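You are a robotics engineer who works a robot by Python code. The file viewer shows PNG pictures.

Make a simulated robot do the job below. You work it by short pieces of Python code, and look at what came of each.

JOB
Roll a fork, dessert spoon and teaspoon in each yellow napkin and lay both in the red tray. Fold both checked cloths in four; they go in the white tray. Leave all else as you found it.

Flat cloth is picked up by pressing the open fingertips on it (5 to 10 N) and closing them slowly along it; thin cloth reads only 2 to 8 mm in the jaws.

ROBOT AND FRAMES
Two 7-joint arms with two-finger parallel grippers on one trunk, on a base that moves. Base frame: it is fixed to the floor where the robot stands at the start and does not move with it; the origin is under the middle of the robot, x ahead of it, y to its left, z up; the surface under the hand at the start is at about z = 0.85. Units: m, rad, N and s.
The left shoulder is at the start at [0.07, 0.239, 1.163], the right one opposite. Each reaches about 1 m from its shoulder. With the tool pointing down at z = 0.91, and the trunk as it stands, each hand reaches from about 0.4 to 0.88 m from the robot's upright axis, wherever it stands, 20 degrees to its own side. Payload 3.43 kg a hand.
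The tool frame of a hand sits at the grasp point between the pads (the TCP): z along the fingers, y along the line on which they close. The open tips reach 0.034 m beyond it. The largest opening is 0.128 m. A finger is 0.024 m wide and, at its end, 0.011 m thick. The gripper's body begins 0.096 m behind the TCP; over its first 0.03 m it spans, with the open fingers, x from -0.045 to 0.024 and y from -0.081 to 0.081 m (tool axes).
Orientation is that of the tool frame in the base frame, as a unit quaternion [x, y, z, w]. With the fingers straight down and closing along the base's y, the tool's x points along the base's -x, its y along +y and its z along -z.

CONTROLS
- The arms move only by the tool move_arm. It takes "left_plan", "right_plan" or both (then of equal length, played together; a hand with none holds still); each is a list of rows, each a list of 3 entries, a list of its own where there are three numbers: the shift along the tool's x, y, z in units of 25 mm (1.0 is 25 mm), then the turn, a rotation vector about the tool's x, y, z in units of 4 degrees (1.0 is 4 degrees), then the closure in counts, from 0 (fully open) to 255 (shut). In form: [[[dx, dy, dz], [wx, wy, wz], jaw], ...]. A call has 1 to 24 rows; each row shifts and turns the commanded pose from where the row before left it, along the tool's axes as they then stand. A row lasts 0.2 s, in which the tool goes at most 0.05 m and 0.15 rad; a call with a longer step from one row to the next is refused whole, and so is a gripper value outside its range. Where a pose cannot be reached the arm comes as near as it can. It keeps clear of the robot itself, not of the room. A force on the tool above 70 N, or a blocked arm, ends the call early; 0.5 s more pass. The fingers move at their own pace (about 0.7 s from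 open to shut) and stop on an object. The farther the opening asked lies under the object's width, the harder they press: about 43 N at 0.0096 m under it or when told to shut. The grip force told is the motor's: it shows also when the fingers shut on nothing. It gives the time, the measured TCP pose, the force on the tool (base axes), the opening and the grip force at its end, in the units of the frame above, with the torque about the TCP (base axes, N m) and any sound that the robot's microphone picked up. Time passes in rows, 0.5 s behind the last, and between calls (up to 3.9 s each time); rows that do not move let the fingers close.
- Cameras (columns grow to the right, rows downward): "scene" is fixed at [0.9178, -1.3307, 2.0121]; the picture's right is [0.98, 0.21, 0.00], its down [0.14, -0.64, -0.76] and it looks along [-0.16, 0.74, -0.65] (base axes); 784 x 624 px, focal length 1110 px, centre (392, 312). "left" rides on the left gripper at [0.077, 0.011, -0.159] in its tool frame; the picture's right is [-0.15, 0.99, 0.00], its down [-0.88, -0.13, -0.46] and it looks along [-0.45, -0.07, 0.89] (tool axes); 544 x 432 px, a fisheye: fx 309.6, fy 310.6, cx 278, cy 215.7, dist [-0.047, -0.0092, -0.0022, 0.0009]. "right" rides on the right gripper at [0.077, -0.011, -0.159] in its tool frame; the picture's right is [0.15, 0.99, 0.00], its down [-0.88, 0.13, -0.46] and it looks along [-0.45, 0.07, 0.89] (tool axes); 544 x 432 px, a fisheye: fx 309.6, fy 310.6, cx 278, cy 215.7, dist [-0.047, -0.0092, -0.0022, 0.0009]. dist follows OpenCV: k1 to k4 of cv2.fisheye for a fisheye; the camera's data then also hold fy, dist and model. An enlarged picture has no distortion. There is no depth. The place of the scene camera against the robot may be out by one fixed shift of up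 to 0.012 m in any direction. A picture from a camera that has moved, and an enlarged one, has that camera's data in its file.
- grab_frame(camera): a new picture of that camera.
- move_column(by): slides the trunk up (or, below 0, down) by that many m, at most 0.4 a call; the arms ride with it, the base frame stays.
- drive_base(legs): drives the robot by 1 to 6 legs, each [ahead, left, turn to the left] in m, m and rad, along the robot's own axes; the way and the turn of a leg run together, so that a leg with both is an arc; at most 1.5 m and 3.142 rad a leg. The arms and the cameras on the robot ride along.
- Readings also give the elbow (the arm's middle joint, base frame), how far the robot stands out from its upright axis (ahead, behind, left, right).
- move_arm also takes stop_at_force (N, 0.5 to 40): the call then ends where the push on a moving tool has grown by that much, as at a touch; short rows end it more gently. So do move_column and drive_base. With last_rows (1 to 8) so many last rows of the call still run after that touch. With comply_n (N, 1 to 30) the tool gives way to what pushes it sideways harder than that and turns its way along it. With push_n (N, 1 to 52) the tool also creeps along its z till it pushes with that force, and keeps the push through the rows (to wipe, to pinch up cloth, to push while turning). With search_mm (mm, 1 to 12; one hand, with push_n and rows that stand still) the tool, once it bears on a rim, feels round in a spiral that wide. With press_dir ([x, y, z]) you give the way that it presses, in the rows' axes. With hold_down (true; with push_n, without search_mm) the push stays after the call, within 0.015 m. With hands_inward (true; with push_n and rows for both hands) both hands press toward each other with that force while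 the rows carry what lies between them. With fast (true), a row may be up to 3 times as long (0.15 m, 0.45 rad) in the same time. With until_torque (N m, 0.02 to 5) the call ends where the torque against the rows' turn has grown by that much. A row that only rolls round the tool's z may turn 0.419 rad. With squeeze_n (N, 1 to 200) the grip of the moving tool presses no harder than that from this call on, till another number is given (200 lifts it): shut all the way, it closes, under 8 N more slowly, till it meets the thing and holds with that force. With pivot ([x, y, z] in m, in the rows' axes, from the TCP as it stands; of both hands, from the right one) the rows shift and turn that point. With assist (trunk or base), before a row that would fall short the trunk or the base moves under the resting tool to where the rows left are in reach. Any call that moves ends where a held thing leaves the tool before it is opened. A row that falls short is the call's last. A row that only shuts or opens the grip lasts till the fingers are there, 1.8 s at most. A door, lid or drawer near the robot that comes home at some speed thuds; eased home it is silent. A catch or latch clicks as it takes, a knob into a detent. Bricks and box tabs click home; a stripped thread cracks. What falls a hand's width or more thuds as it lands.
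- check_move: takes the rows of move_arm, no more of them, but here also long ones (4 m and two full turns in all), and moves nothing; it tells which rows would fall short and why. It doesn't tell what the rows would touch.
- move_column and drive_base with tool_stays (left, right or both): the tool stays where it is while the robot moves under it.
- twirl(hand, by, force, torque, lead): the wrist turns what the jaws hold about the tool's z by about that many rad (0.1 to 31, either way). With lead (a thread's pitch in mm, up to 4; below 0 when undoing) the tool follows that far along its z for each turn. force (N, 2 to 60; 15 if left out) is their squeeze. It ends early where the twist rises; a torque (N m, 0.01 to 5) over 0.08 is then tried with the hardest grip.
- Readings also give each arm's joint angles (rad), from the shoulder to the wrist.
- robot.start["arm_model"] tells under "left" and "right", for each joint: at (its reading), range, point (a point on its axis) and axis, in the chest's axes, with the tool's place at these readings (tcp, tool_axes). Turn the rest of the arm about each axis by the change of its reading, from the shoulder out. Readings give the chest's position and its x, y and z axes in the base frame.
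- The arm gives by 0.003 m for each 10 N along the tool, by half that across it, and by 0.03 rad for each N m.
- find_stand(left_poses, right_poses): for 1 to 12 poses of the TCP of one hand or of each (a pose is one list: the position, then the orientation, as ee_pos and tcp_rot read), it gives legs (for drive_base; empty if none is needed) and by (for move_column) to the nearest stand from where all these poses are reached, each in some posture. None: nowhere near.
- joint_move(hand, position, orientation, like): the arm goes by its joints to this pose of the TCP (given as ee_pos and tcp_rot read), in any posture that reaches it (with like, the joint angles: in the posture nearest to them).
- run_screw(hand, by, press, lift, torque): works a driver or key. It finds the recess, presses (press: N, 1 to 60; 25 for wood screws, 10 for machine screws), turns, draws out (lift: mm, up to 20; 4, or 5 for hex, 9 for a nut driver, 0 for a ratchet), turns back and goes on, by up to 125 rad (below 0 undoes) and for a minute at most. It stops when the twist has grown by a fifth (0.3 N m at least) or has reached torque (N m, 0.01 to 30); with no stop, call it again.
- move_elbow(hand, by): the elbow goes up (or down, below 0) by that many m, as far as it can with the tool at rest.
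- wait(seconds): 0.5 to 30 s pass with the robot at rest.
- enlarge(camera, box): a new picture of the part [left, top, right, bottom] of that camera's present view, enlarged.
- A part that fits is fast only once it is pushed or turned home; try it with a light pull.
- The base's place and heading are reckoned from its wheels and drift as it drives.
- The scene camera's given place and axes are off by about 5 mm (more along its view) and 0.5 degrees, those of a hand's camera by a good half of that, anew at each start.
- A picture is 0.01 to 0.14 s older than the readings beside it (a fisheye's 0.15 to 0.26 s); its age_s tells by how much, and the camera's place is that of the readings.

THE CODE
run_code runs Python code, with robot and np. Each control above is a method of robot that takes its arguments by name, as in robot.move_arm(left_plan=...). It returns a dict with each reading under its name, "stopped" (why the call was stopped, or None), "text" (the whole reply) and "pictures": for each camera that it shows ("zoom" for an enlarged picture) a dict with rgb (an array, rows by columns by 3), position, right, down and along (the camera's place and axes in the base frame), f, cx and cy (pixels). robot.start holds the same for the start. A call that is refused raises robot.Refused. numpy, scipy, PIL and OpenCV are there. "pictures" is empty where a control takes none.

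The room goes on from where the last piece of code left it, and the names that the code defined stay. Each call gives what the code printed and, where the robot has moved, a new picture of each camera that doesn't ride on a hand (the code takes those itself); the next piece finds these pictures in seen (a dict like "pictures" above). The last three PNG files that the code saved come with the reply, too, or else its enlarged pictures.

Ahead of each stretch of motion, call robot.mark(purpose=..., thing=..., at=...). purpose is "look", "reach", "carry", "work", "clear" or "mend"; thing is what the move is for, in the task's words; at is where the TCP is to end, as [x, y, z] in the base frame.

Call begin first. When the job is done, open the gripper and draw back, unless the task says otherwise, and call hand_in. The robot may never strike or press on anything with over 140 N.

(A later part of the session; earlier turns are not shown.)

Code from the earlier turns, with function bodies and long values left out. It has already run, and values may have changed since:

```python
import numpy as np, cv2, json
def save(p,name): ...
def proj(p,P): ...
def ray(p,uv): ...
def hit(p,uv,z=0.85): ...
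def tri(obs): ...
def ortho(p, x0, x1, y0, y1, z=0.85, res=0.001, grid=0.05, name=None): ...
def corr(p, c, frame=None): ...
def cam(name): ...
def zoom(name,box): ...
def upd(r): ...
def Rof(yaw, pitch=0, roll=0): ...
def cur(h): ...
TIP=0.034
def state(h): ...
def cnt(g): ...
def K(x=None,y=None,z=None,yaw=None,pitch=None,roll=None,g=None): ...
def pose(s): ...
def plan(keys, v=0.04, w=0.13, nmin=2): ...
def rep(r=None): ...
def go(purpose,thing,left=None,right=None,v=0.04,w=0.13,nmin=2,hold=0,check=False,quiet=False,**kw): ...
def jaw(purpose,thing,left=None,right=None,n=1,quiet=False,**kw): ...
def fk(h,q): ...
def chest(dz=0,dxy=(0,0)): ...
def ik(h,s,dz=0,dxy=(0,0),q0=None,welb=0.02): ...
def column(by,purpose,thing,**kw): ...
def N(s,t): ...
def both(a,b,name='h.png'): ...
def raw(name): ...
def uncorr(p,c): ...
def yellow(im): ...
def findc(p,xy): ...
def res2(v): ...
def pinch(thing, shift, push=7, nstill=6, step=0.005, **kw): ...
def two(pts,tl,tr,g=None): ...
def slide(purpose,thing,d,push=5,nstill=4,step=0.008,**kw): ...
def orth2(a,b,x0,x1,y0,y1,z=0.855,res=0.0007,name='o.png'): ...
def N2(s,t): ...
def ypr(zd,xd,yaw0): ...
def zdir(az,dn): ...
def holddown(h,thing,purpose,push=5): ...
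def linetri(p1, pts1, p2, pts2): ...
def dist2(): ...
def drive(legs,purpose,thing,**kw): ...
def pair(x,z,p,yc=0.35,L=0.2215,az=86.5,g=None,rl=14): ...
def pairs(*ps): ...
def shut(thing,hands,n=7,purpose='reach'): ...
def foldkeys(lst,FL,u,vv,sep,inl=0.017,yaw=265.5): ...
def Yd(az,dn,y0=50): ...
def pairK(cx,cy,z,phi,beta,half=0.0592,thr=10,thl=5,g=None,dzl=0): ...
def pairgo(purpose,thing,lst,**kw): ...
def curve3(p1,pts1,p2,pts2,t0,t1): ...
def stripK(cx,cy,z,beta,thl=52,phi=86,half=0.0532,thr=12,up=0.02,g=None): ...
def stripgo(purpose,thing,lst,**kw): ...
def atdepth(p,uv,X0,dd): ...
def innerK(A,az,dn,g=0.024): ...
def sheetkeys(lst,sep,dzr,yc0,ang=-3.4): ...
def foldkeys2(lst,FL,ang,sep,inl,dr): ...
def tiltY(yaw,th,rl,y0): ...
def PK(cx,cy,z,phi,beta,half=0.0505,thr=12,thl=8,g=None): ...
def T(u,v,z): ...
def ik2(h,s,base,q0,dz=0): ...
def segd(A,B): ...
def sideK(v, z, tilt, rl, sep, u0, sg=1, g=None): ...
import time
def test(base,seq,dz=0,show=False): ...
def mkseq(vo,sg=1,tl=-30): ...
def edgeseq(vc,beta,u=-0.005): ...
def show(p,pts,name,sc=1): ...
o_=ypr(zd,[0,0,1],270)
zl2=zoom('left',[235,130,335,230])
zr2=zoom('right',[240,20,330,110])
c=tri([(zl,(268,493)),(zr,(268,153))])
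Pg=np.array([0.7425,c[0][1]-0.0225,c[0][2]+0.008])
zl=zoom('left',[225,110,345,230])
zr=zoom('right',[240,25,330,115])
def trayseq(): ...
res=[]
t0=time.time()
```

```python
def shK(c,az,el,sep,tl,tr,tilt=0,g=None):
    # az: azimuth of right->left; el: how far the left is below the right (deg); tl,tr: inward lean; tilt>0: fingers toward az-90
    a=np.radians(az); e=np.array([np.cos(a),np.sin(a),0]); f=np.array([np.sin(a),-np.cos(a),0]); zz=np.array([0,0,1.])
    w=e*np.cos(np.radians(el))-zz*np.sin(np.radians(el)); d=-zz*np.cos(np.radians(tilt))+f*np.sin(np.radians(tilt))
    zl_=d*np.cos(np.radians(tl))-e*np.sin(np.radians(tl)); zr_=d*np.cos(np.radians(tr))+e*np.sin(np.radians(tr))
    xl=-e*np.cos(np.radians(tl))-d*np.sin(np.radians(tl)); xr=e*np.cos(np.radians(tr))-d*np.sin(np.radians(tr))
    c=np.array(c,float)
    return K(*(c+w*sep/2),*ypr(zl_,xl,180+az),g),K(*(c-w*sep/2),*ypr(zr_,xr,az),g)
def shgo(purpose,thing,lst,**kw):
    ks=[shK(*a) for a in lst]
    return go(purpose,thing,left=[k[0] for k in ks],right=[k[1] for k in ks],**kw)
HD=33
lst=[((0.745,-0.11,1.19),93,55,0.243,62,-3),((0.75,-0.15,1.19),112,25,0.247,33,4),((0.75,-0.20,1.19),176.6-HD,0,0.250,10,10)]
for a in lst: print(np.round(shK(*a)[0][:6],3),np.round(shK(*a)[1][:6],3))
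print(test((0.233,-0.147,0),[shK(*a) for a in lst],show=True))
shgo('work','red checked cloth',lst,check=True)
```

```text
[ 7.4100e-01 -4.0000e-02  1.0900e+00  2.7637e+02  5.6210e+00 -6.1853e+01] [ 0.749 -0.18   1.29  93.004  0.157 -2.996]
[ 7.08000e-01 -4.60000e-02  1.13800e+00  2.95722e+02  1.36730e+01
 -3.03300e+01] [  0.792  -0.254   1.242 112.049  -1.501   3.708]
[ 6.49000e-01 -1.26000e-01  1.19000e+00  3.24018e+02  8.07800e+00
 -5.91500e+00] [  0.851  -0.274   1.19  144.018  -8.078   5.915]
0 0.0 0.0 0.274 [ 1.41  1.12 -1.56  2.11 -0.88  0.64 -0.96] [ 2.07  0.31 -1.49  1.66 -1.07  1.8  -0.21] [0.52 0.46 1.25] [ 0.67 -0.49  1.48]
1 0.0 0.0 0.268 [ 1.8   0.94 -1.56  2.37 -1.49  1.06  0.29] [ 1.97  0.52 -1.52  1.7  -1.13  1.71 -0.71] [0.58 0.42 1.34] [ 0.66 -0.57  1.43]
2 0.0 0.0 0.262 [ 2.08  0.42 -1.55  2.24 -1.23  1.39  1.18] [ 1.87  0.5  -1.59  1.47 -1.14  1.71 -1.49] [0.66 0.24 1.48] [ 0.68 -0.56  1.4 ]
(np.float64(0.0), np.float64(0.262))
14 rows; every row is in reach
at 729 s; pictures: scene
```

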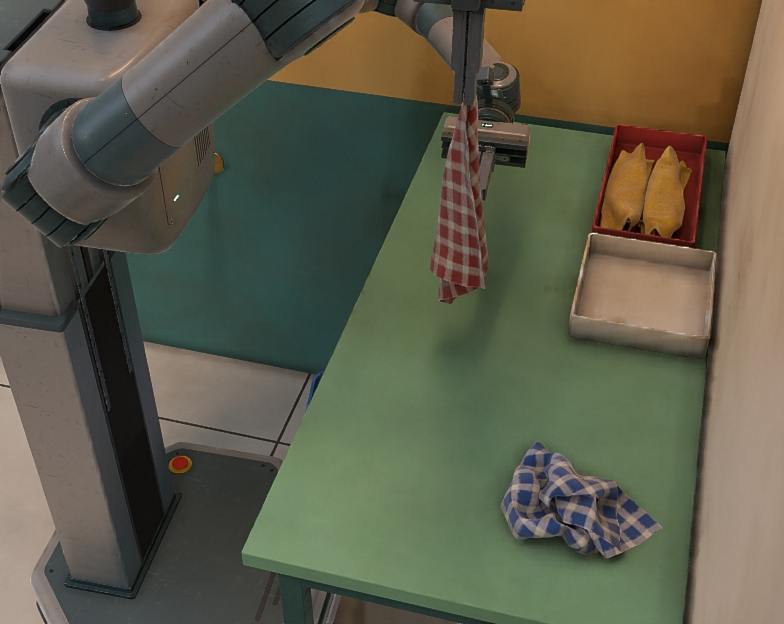

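```python
shgo('work','red checked cloth',lst,hold=3)
zs=zoom('scene',[340,100,640,400]); pl=cam('left'); pr=cam('right'); save(zs,'a.png'); both(pl,pr,'b.png')
```

```text
left joints allow a turn about the tool's z of: [4.363, -2.967] | right joints allow a turn about the tool's z of: [4.887, -1.571]
l tip [ 0.6482 -0.1255  1.1884] ypr [324.2   8.4  -5.6] gap 0.0017 gF 43.0 F [-0.1, -0.3, 0.1] elb [0.597, 0.221, 1.565] q [ 2.37  0.38 -1.86  2.25 -1.11  1.1   1.07]
r tip [ 0.8506 -0.2727  1.1897] ypr [144.   -8.2   5.9] gap 0.0017 gF 42.8 F [0.1, -0.4, 1.1] elb [0.67, -0.561, 1.427] q [ 1.98  0.5  -1.74  1.49 -1.05  1.62 -1.52]
at 736 s; pictures: scene, a.png, b.png
```

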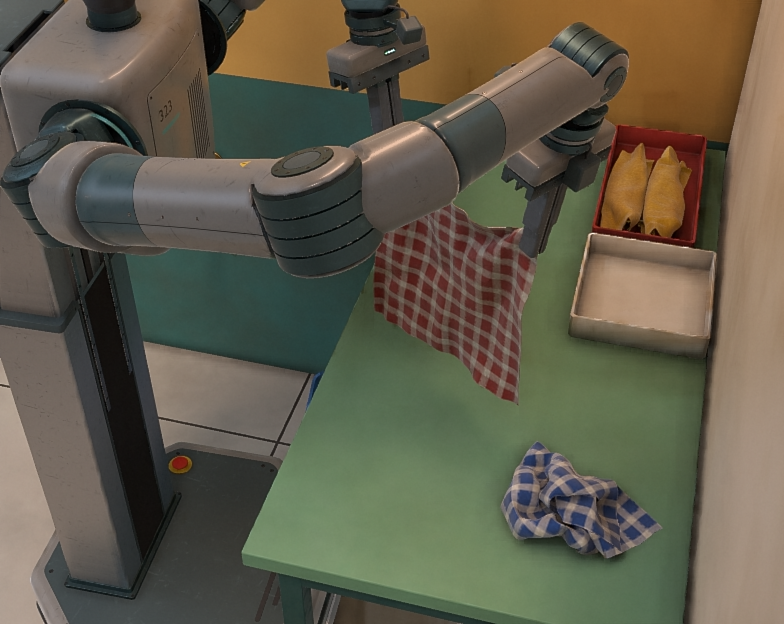

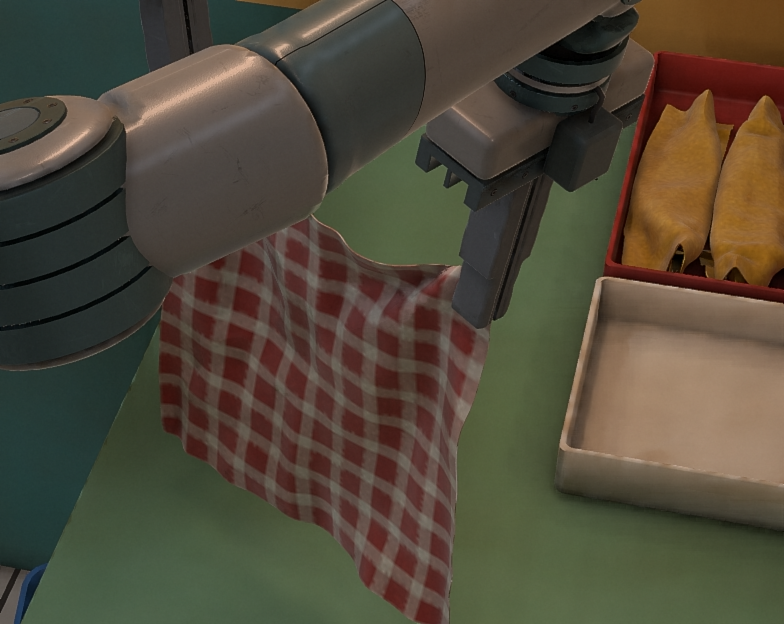

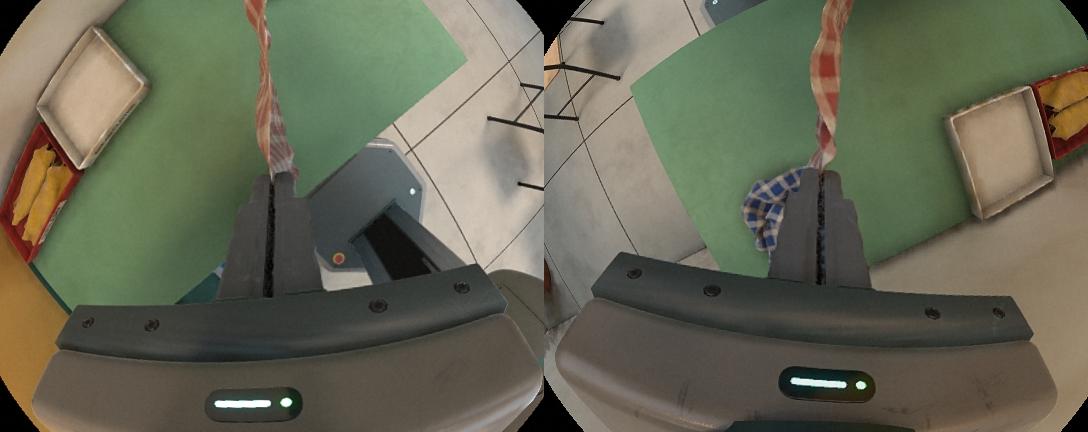

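```python
def edgefit(p,y0,y1,xr=(0.50,0.63),z=0.851,name=None):
    res=0.0005; raw=ortho(p,xr[0],xr[1],y0,y1,z=z,res=res,grid=0.02,name=name).astype(float)
    gch=raw[...,1]-0.5*(raw[...,0]+raw[...,2]); 
    tab=(gch/(raw.sum(2)+1)>0.05)&(raw[...,0]>raw[...,2]*0.85)
    pts=[]
    for r_ in range(0,raw.shape[0],6):
        t=tab[r_]; 
        if t[-20:].all() and not t[:10].any():
            i=len(t)-np.argmax(~t[::-1]); pts.append((y1-r_*res,xr[0]+(i-0.5)*res))
    pts=np.array(pts)
    if len(pts)<5: return None
    best=None; rs=np.random.default_rng(0)
    for _ in range(200):
        i,j=rs.choice(len(pts),2,replace=False)
        if abs(pts[i,0]-pts[j,0])<0.03: continue
        m=np.polyfit(pts[[i,j],0],pts[[i,j],1],1); ok=np.abs(np.polyval(m,pts[:,0])-pts[:,1])<0.0012
        if best is None or ok.sum()>best.sum(): best=ok
    m=np.polyfit(pts[best,0],pts[best,1],1)
    return dict(x_at_y0=round(float(m[1]),4),ang=round(float(-np.degrees(np.arctan(m[0]))),2),n=int(best.sum()),yr=np.round([pts[best,0].min(),pts[best,0].max()],2))
print('before',edgefit(pl,-0.55,-0.15),edgefit(pr,-0.55,-0.15),edgefit(cam('scene'),-0.55,0.45))
drive([[0,0,float(np.radians(HD))]],'carry','red checked cloth')
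zs=zoom('scene',[300,0,600,300]); pl=cam('left'); pr=cam('right'); save(zs,'a.png'); both(pl,pr,'b.png')
print('after',edgefit(pl,-0.3,0.4),edgefit(pr,-0.3,0.4))
```

```text
before {'x_at_y0': 0.5672, 'ang': -3.15, 'n': 127, 'yr': array([-0.53, -0.15])} {'x_at_y0': 0.566, 'ang': -2.52, 'n': 103, 'yr': array([-0.53, -0.21])} {'x_at_y0': 0.5689, 'ang': -3.57, 'n': 126, 'yr': array([-0.54, -0.07])}
l tip [0.5674 0.0983 1.1884] ypr [357.4  10.1  -0. ] gap 0.0017 gF 43.4 F [0.1, -0.2, 0.4] elb [0.332, 0.359, 1.565] q [ 2.37  0.38 -1.86  2.25 -1.11  1.1   1.07]
r tip [0.8174 0.0876 1.1905] ypr [177.3 -10.1   0.6] gap 0.0017 gF 43.0 F [0.2, 0.4, 0.7] elb [0.826, -0.252, 1.428] q [ 1.98  0.5  -1.74  1.49 -1.05  1.62 -1.52]
[0.2372, -0.1483, 0.592]
after {'x_at_y0': 0.5655, 'ang': -3.02, 'n': 196, 'yr': array([-0.3,  0.4])} {'x_at_y0': 0.5666, 'ang': -2.61, 'n': 160, 'yr': array([-0.3,  0.4])}
at 740 s; pictures: scene, a.png, b.png
```

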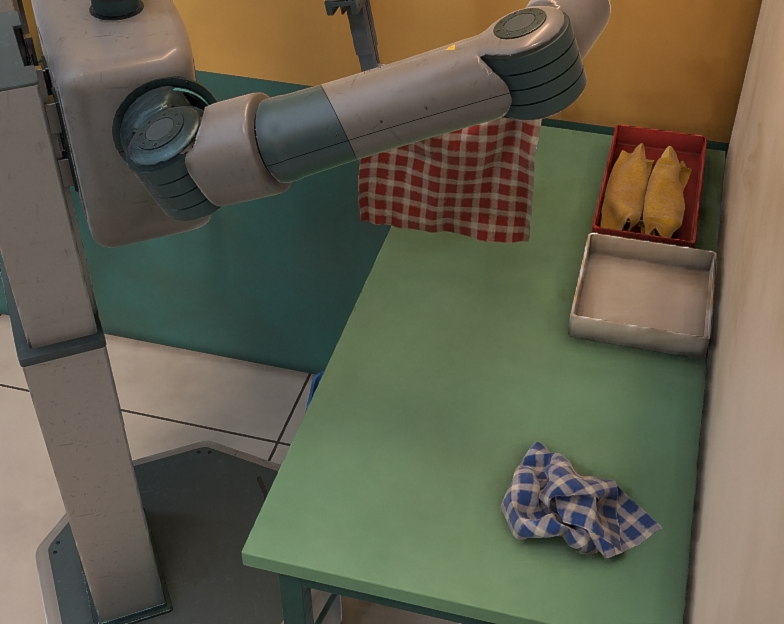

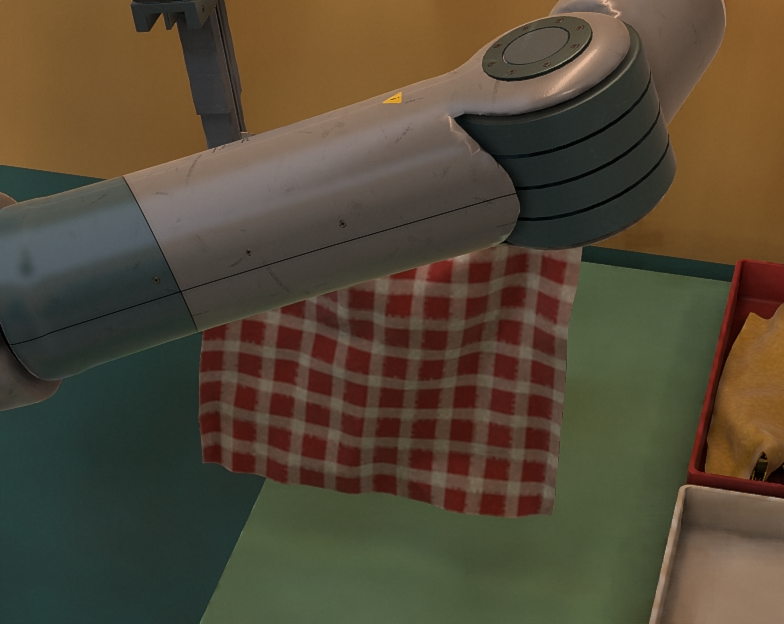

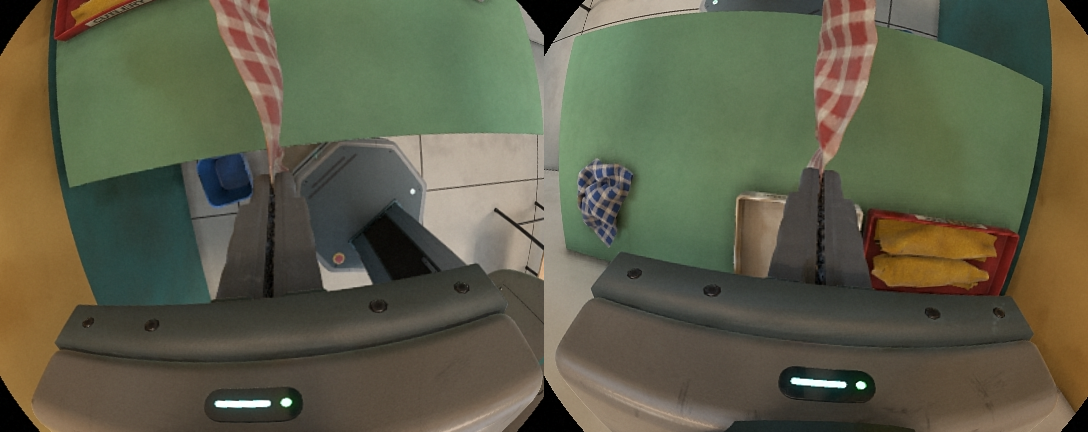

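```python
ANG=-3.0; U=np.array([np.cos(np.radians(ANG)),np.sin(np.radians(ANG)),0]); V=np.array([-U[1],U[0],0]); E0=np.array([0.566,0,0])
def uv(P): d=np.asarray(P)[:3]-E0; return np.array([d@U,d@V,d[2]])
def hitplane(p,px,P0,n):
    o,d=ray(p,px); return o+d*((np.asarray(P0)-o)@n)/(d@n)
tl=state('left')[:3]; tr=state('right')[:3]; print(uv(tl),uv(tr))
for px in [(203,462),(552,513),(582,248),(202,332)]: print(px,np.round(uv(hitplane(zs,px,tl,V)),4))
def sd(v,z,tilt,u0,sep,rl=9,dz=0,g=None):
    # hands along U (left near); tilt>0: fingers point toward +V
    c=T(u0+sep/2,v,z); l,r=shK(c,180+ANG,0,sep,rl,rl,tilt,g); r[2]+=dz; return l,r
VO=0.125
lay=[(VO-0.025,1.135,4),(VO-0.06,1.095,5),(VO-0.14,1.01,5),(VO-0.215,0.945,2),(VO-0.268,0.915,0)]
ks=[sd(*a,-0.009,0.261) for a in lay]
print(np.round(ks[0][0][:6],3),np.round(ks[0][1][:6],3))
go('work','red checked cloth',left=[k[0] for k in ks],right=[k[1] for k in ks],v=0.03,check=True)
```

```text
[-0.00378493  0.09823436  1.18842671] [0.24651521 0.10068628 1.19052702]
(203, 462) [-0.0276  0.0982  0.9132]
(552, 513) [0.2533 0.0982 0.9165]
(582, 248) [0.2567 0.0982 1.1528]
(202, 332) [-0.0253  0.0982  1.0364]
[5.62000e-01 1.00000e-01 1.13500e+00 3.56405e+02 9.21400e+00 3.47500e+00] [ 8.23000e-01  8.70000e-02  1.13500e+00  1.77655e+02 -8.80500e+00
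  4.41600e+00]
14 rows; every row is in reach
at 740 s; pictures: scene
```

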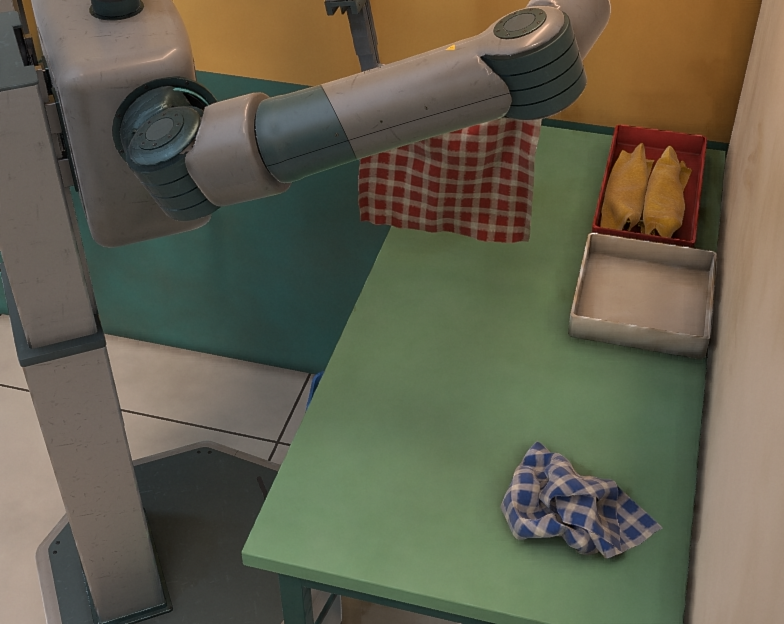

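```python
SEP=0.260; U0=-0.006
ks=[sd(*a,U0,SEP) for a in lay]
go('work','red checked cloth',left=[k[0] for k in ks],right=[k[1] for k in ks],v=0.025,hold=2)
ps=cam('scene'); pl=cam('left'); pr=cam('right'); both(pl,pr,'b.png'); orth2(pl,pr,0.50,0.88,-0.2,0.18,z=0.853,res=0.0007,name='o.png')
zs=zoom('scene',[300,130,600,430]); save(zs,'a.png')
```

```text
left joints allow a turn about the tool's z of: [1.047, -1.396] | right joints allow a turn about the tool's z of: [4.538, -1.396]
l tip [ 0.5522 -0.1429  0.9151] ypr [356.9   8.9  -0.4] gap 0.0017 gF 43.7 F [0.0, 0.1, 0.5] elb [0.582, 0.158, 1.321] q [ 1.71 -0.36 -1.93  2.16 -1.85  1.22  1.94]
r tip [ 0.8117 -0.1565  0.9152] ypr [176.7  -8.9   0.4] gap 0.0017 gF 43.3 F [-0.3, 0.7, 0.5] elb [0.821, -0.479, 1.29] q [ 1.68  1.07 -1.99  2.06 -1.52  1.26 -1.55]
at 745 s; pictures: scene, b.png, o.png, a.png
```

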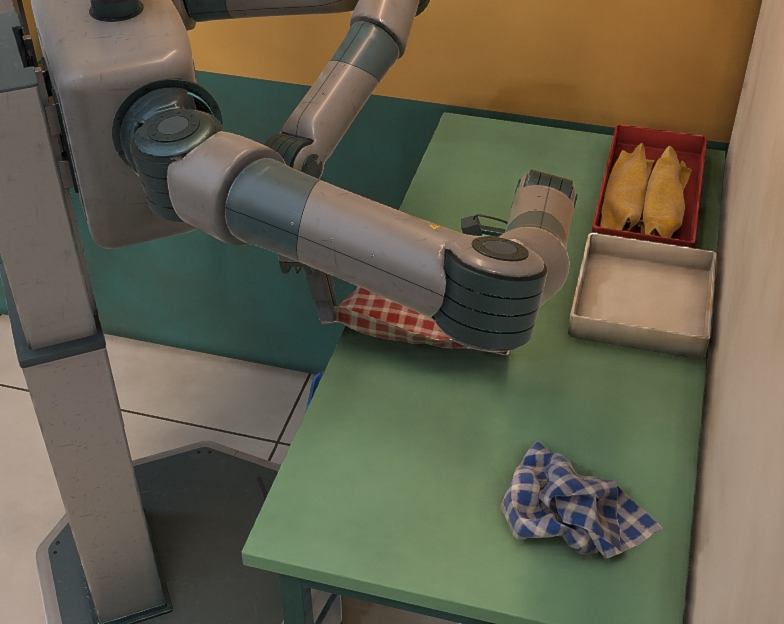

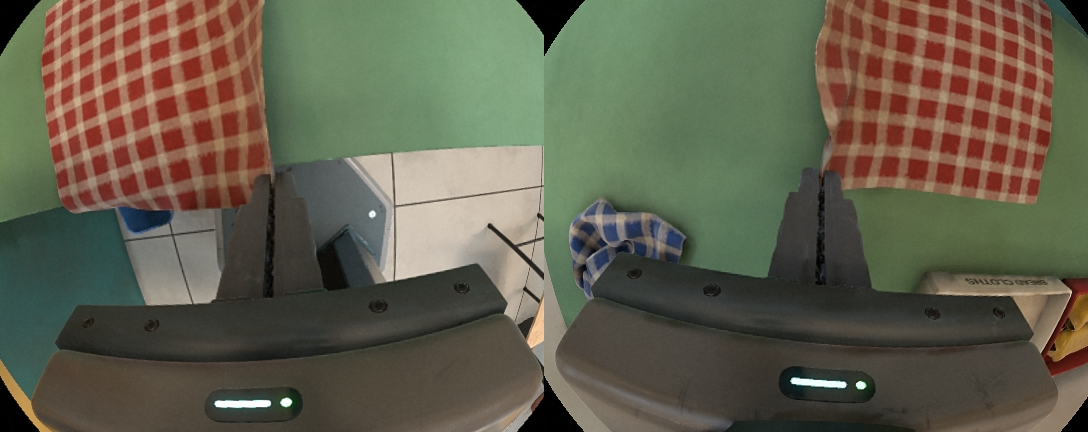

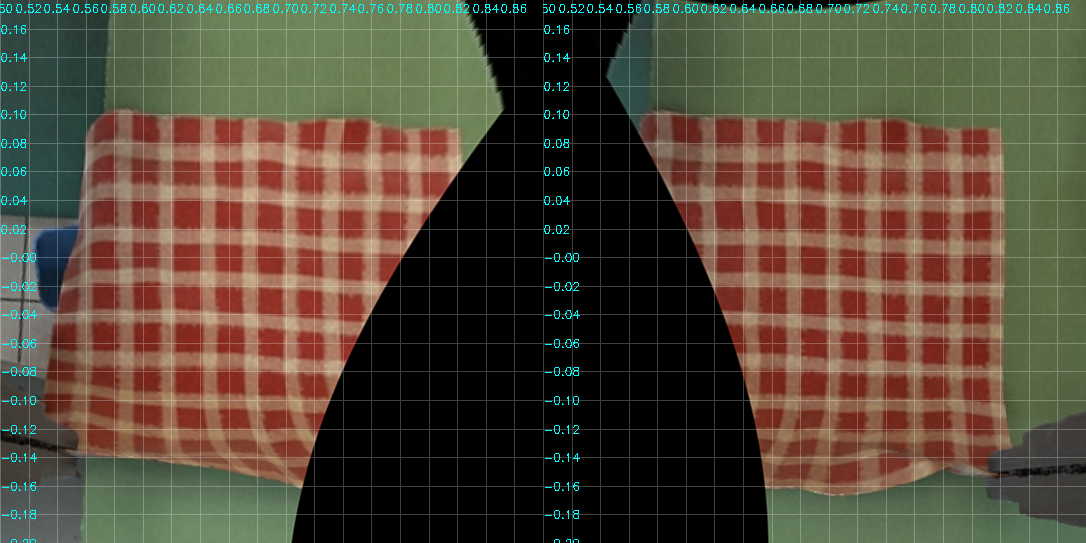

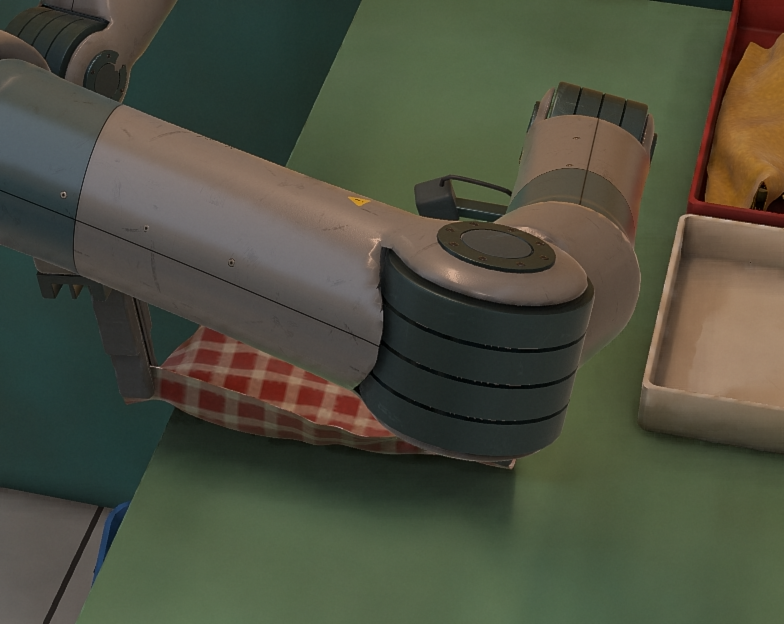

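```python
zl=zoom('left',[40,130,200,260]); zl2=zoom('left',[150,130,310,260]); save(zl,'a.png'); save(zl2,'b.png'); print(zl['position'])
```

```text
[ 0.59831138 -0.1574815   1.11691631]
at 745 s; pictures: a.png, b.png
```

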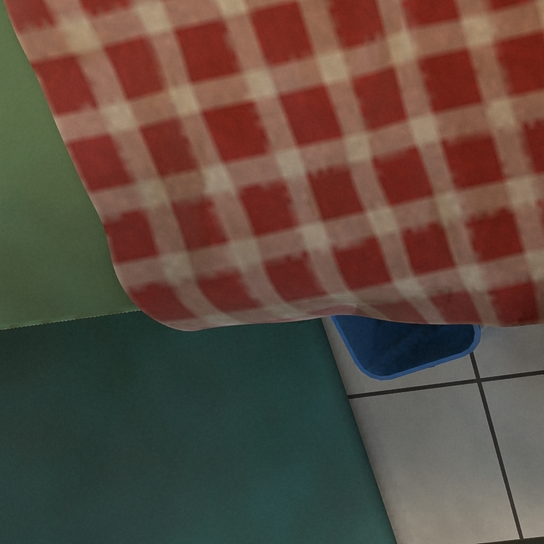

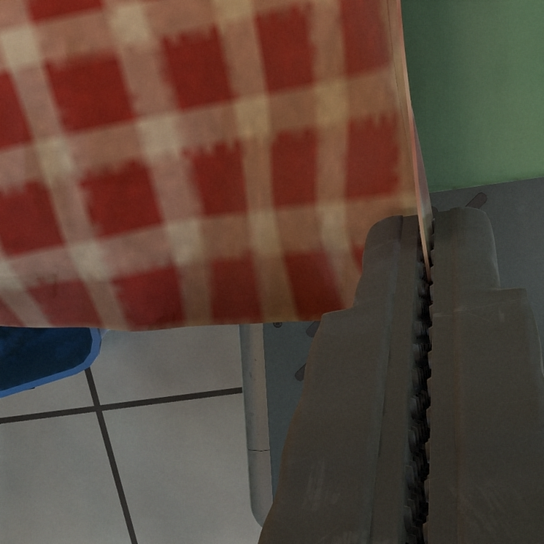

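```python
SEP=0.262; U0=0.006
up=[sd(VO-0.20,0.97,2,-0.004,0.261),sd(VO-0.10,1.07,4,0.0,SEP),sd(VO-0.03,1.145,4,U0,SEP)]
go('mend','red checked cloth',left=[k[0] for k in up],right=[k[1] for k in up],v=0.04,hold=2,quiet=True)
lay2=[(VO-0.045,1.115,5),(VO-0.07,1.085,5),(VO-0.14,1.01,5),(VO-0.21,0.945,2),(VO-0.255,0.918,0)]
ks=[sd(*a,U0,SEP) for a in lay2]
go('mend','red checked cloth',left=[k[0] for k in ks],right=[k[1] for k in ks],v=0.025,hold=2)
pl=cam('left'); pr=cam('right'); orth2(pl,pr,0.50,0.88,-0.2,0.18,z=0.853,res=0.0007,name='o.png')
zl=zoom('left',[30,110,220,260]); save(zl,'a.png')
```

```text
left joints allow a turn about the tool's z of: [2.269, -1.222] | right joints allow a turn about the tool's z of: [4.538, -1.396]
l tip [ 0.5659 -0.1295  0.9164] ypr [ 3.57e+02  8.90e+00 -1.00e-01] gap 0.0017 gF 42.7 F [0.1, -0.2, 0.9] elb [0.579, 0.184, 1.297] q [ 1.65 -0.3  -1.89  2.15 -1.86  1.29  1.86]
r tip [ 0.8279 -0.1436  0.9174] ypr [177.   -8.9   0.5] gap 0.0017 gF 43.0 F [-0.5, 0.5, 1.2] elb [0.826, -0.466, 1.291] q [ 1.69  1.03 -1.99  2.   -1.48  1.26 -1.59]
at 752 s; pictures: scene, o.png, a.png
```

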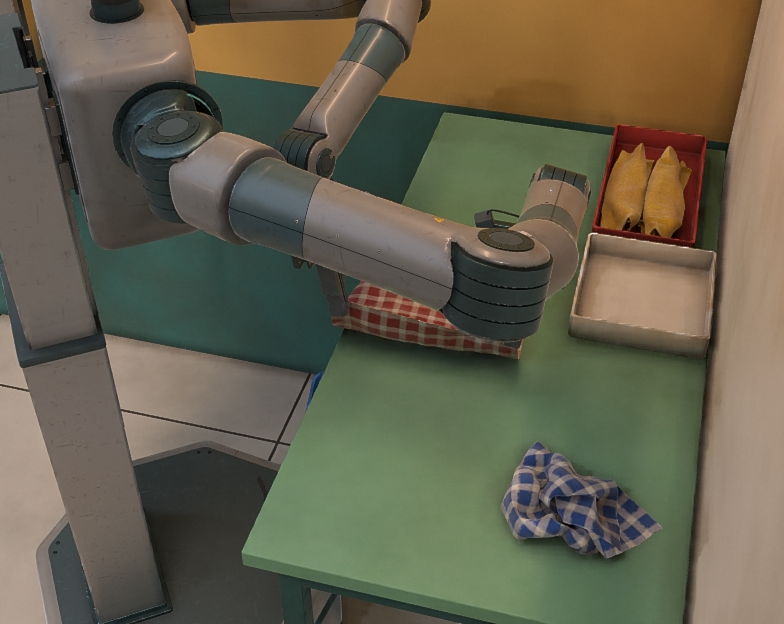

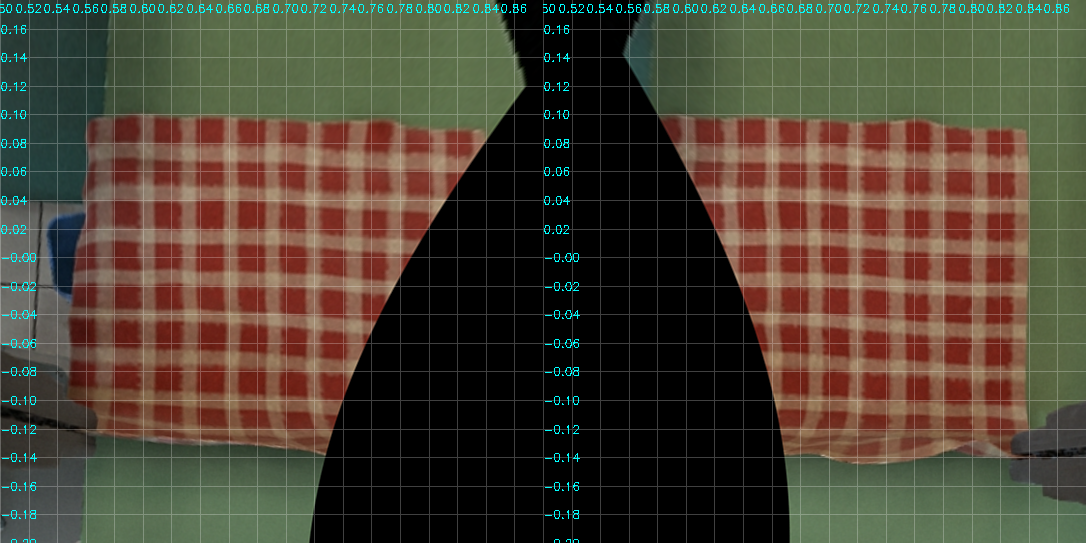

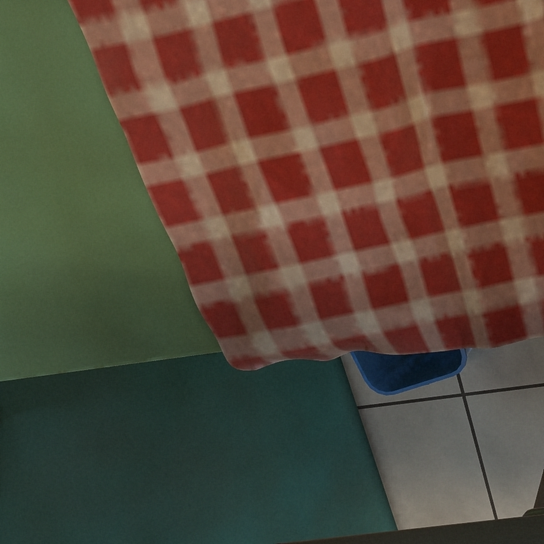

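```python
zs=zoom('scene',[305,275,385,345]); zs2=zoom('scene',[475,305,555,375]); 
def tips(h):
    p,R=cur(h); t=p+TIP*R[:,2]
    return [t+R[:,0]*a+R[:,1]*b for a in(-0.012,0.012) for b in(-0.012,0,0.012)]
show(zs,tips('left'),'a.png'); show(zs2,tips('right'),'b.png')
zl=zoom('left',[200,130,330,260]); zr=zoom('right',[220,110,350,240]); both(zl,zr,'c.png')
```

```text
at 752 s; pictures: a.png, b.png, c.png
```

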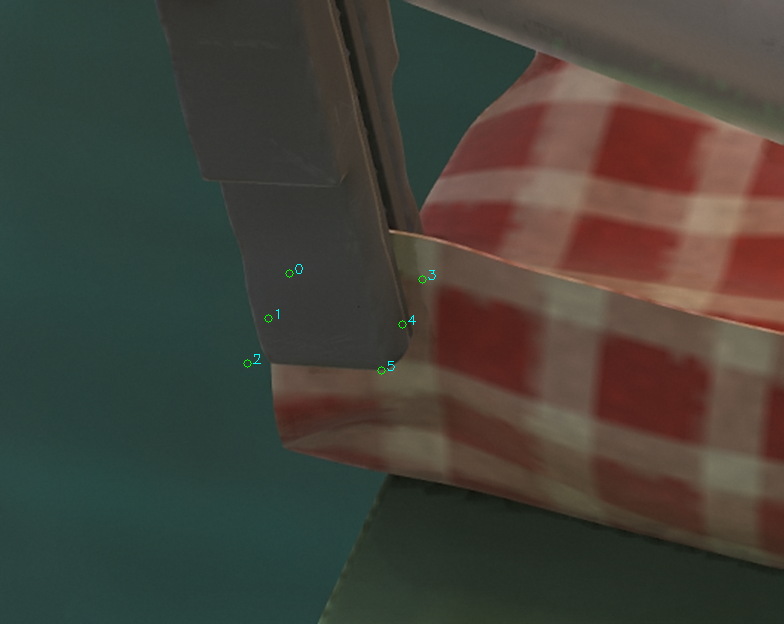

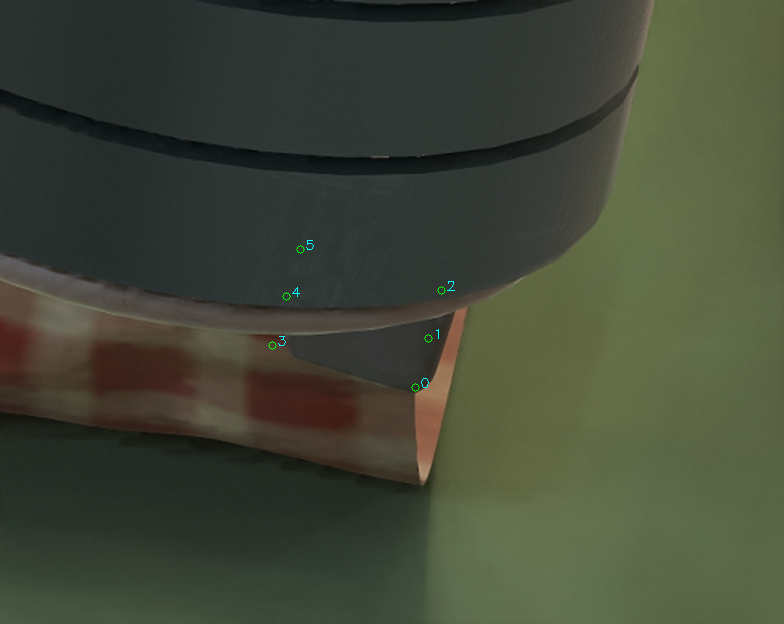

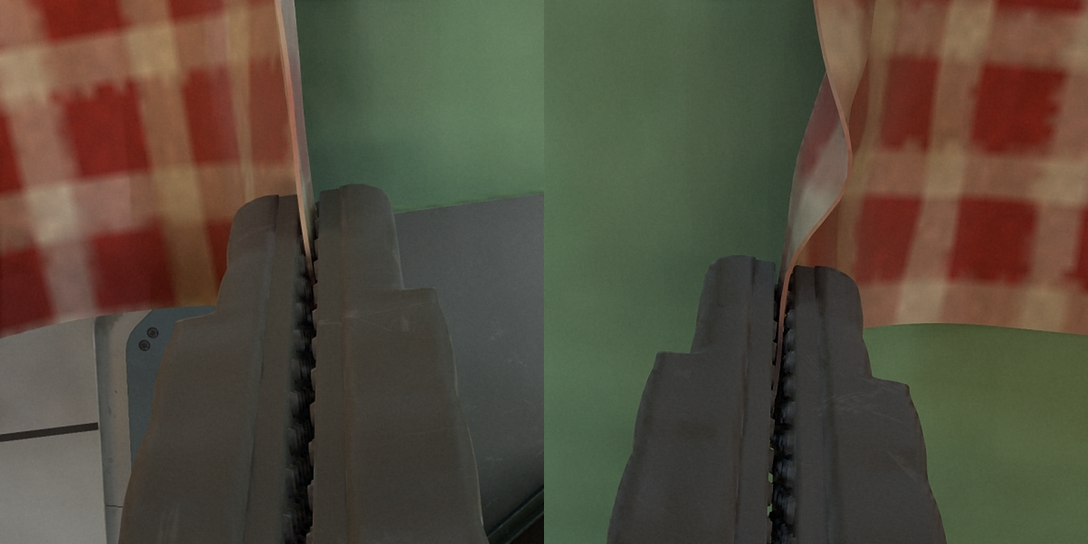

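```python
VF=0.1015
def foldpath(VF,u_start,u_end,sep,send=-0.030,dv=0.0):
    out=[]
    for s,z,t,f in [(-0.170+send,0.968,-3,0.15),(-0.105+send,0.99,-14,0.5),(-0.042+send,0.955,-26,0.85),(-0.011+send,0.90,-32,1),(send,0.872,-35,1)]:
        l,r=sd(VF+s,z,t,u_start+(u_end-u_start)*f,sep); 
        l[1]-=dv/2*f; r[1]+=dv/2*f; out.append((l,r))
    return out
ks=foldpath(VF,U0,-0.007,SEP,dv=0.003)
go('work','red checked cloth',left=[k[0] for k in ks],right=[k[1] for k in ks],v=0.025,check=True)
```

```text
14 rows; every row is in reach
at 752 s; pictures: scene
```

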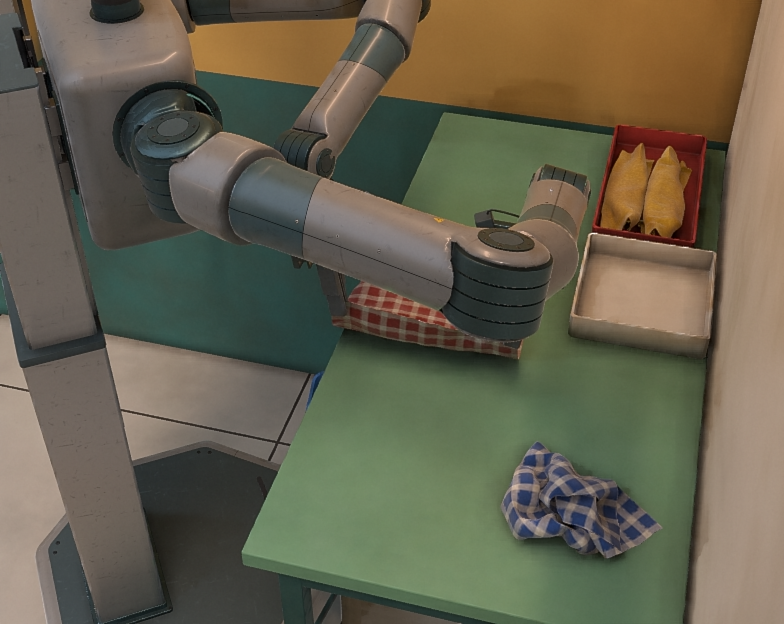

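```python
go('work','red checked cloth',left=[k[0] for k in ks],right=[k[1] for k in ks],v=0.025,hold=2)
pl=cam('left'); pr=cam('right'); orth2(pl,pr,0.50,0.88,-0.1,0.18,z=0.855,res=0.0007,name='o.png'); both(pl,pr,'b.png')
zs=zoom('scene',[340,180,580,360]); save(zs,'a.png')
```

```text
left joints allow a turn about the tool's z of: [3.84, -2.094] | right joints allow a turn about the tool's z of: [4.712, -1.396]
l tip [0.5624 0.07   0.8717] ypr [363.1   9.2 -34.9] gap 0.0017 gF 42.9 F [1.2, -1.0, -0.9] elb [0.327, 0.477, 1.194] q [ 1.37  0.63 -1.9   2.15 -1.67  0.72  0.85]
r tip [0.8239 0.0597 0.8719] ypr [170.5 -12.6 -33.5] gap 0.0017 gF 42.9 F [-1.9, 0.7, 0.3] elb [0.797, -0.094, 1.234] q [ 1.5   0.13 -2.04  1.01 -1.25  1.74 -1.62]
at 756 s; pictures: scene, o.png, b.png, a.png
```

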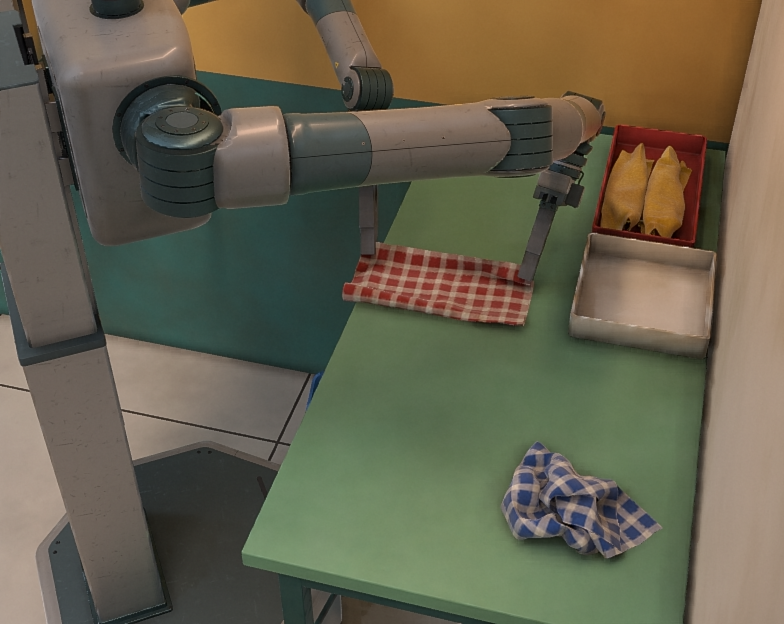

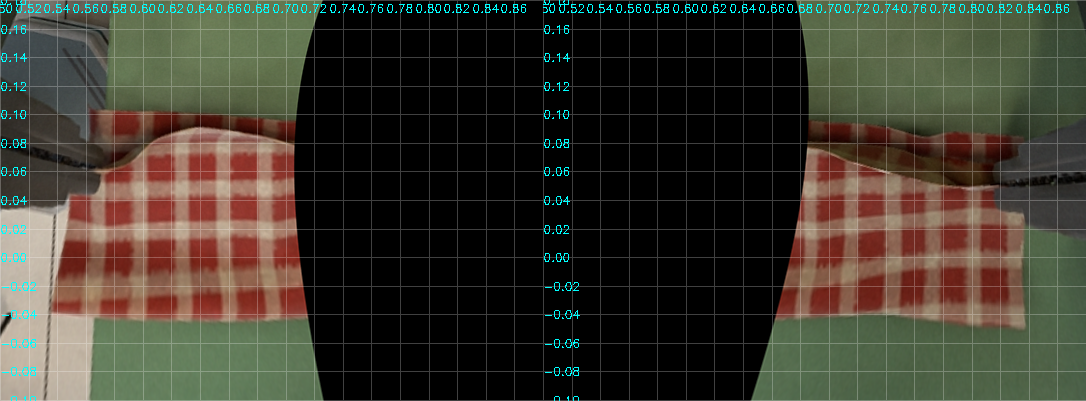

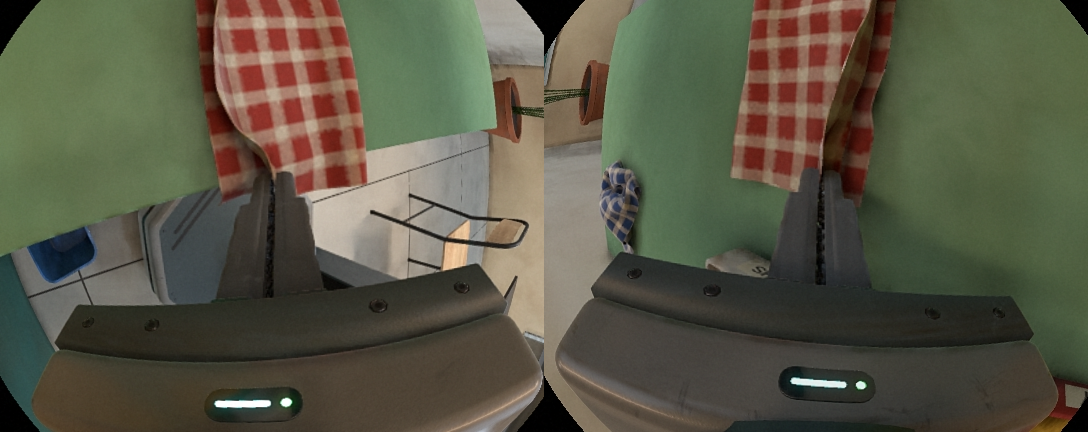

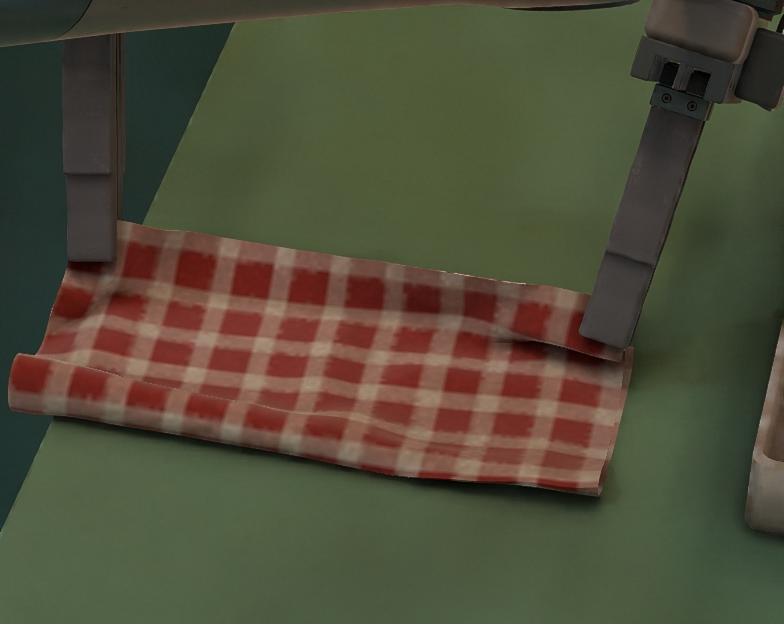

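```python
def relpath(vl,vr,u,sep):
    L=[];R=[]
    for dv,z,t,g in [(0,0.872,-35,0.014),(0.014,0.874,-37,0.014),(0.04,0.89,-35,0.016),(0.06,0.96,-20,0.02)]:
        L.append(sd(vl+dv,z,t,u,sep,g=g)[0]); R.append(sd(vr+dv,z,t,u,sep,g=g)[1])
    return L,R
L,R=relpath(0.0715,0.0695,-0.007,SEP)
go('clear','red checked cloth',left=L[:1],right=R[:1],nmin=3,quiet=True)
go('clear','red checked cloth',left=L[1:],right=R[1:],v=0.02,hold=1)
pl=cam('left'); pr=cam('right'); orth2(pl,pr,0.50,0.88,-0.1,0.18,z=0.855,res=0.0007,name='o.png'); both(pl,pr,'b.png')
zs=zoom('scene',[330,200,550,350]); save(zs,'a.png')
```

```text
left joints allow a turn about the tool's z of: [3.84, -1.92] | right joints allow a turn about the tool's z of: [4.712, -1.396]
l tip [0.5664 0.1325 0.9596] ypr [360.    8.6 -20.2] gap 0.0204 gF 0.1 F [0.6, -0.8, -0.6] elb [0.328, 0.485, 1.294] q [ 1.65  0.65 -1.87  2.27 -1.63  0.96  0.98]
r tip [0.8268 0.1165 0.9605] ypr [173.9 -10.5 -19.6] gap 0.0197 gF 0.0 F [-0.4, 1.1, 0.7] elb [0.812, -0.119, 1.301] q [ 1.66  0.21 -1.94  1.16 -1.2   1.64 -1.58]
at 759 s; pictures: scene, o.png, b.png, a.png
```

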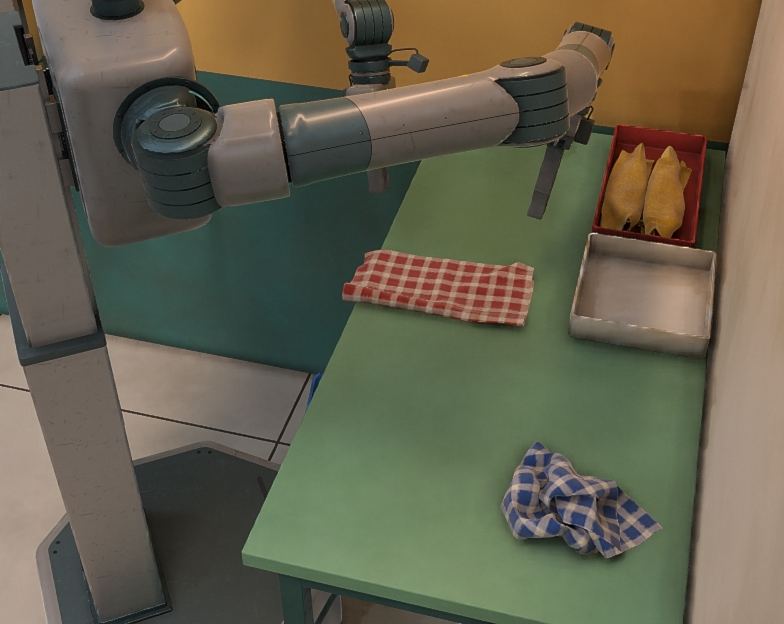

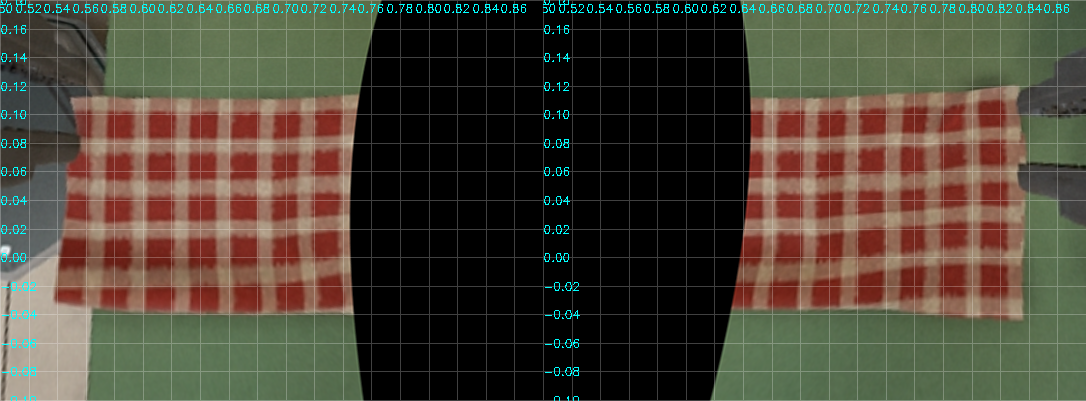

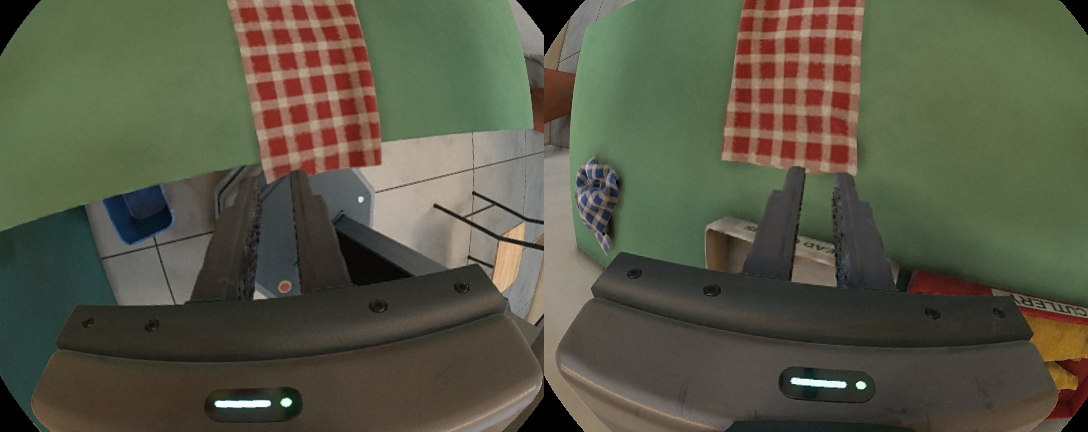

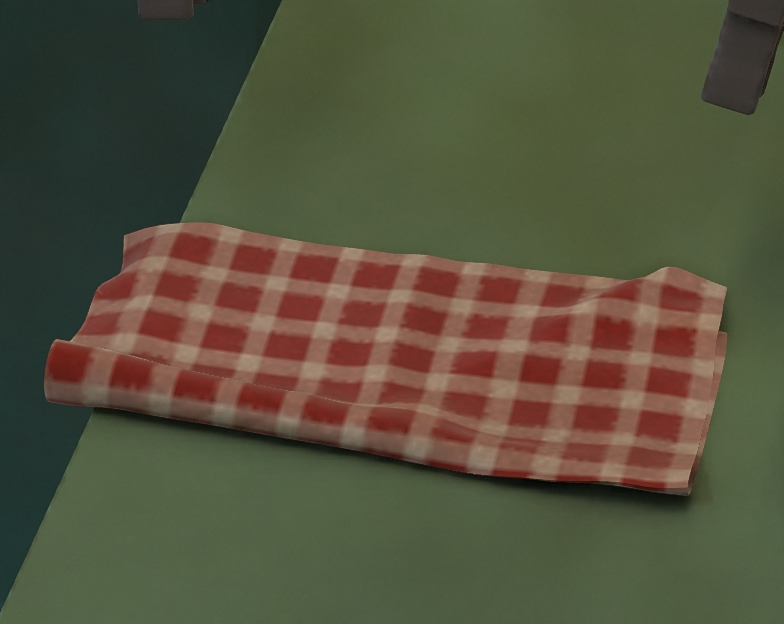

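```python
zs2=zoom('scene',[480,240,560,335]); zr=zoom('right',[170,80,340,200]); both_=save(zs2,'a.png'); save(zr,'b.png')
zs3=zoom('scene',[330,235,410,315]); save(zs3,'c.png')
print(np.round(uv(hit(zs,(727,333),0.853)),4), np.round(uv(hit(zs,(726,288),0.858)),4), np.round(uv(hit(zs,(690,493),0.853)),4))
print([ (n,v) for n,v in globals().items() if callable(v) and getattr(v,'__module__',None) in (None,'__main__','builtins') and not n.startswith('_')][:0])
```

```text
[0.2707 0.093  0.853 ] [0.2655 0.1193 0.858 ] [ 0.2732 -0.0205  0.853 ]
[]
at 759 s; pictures: a.png, b.png, c.png
```

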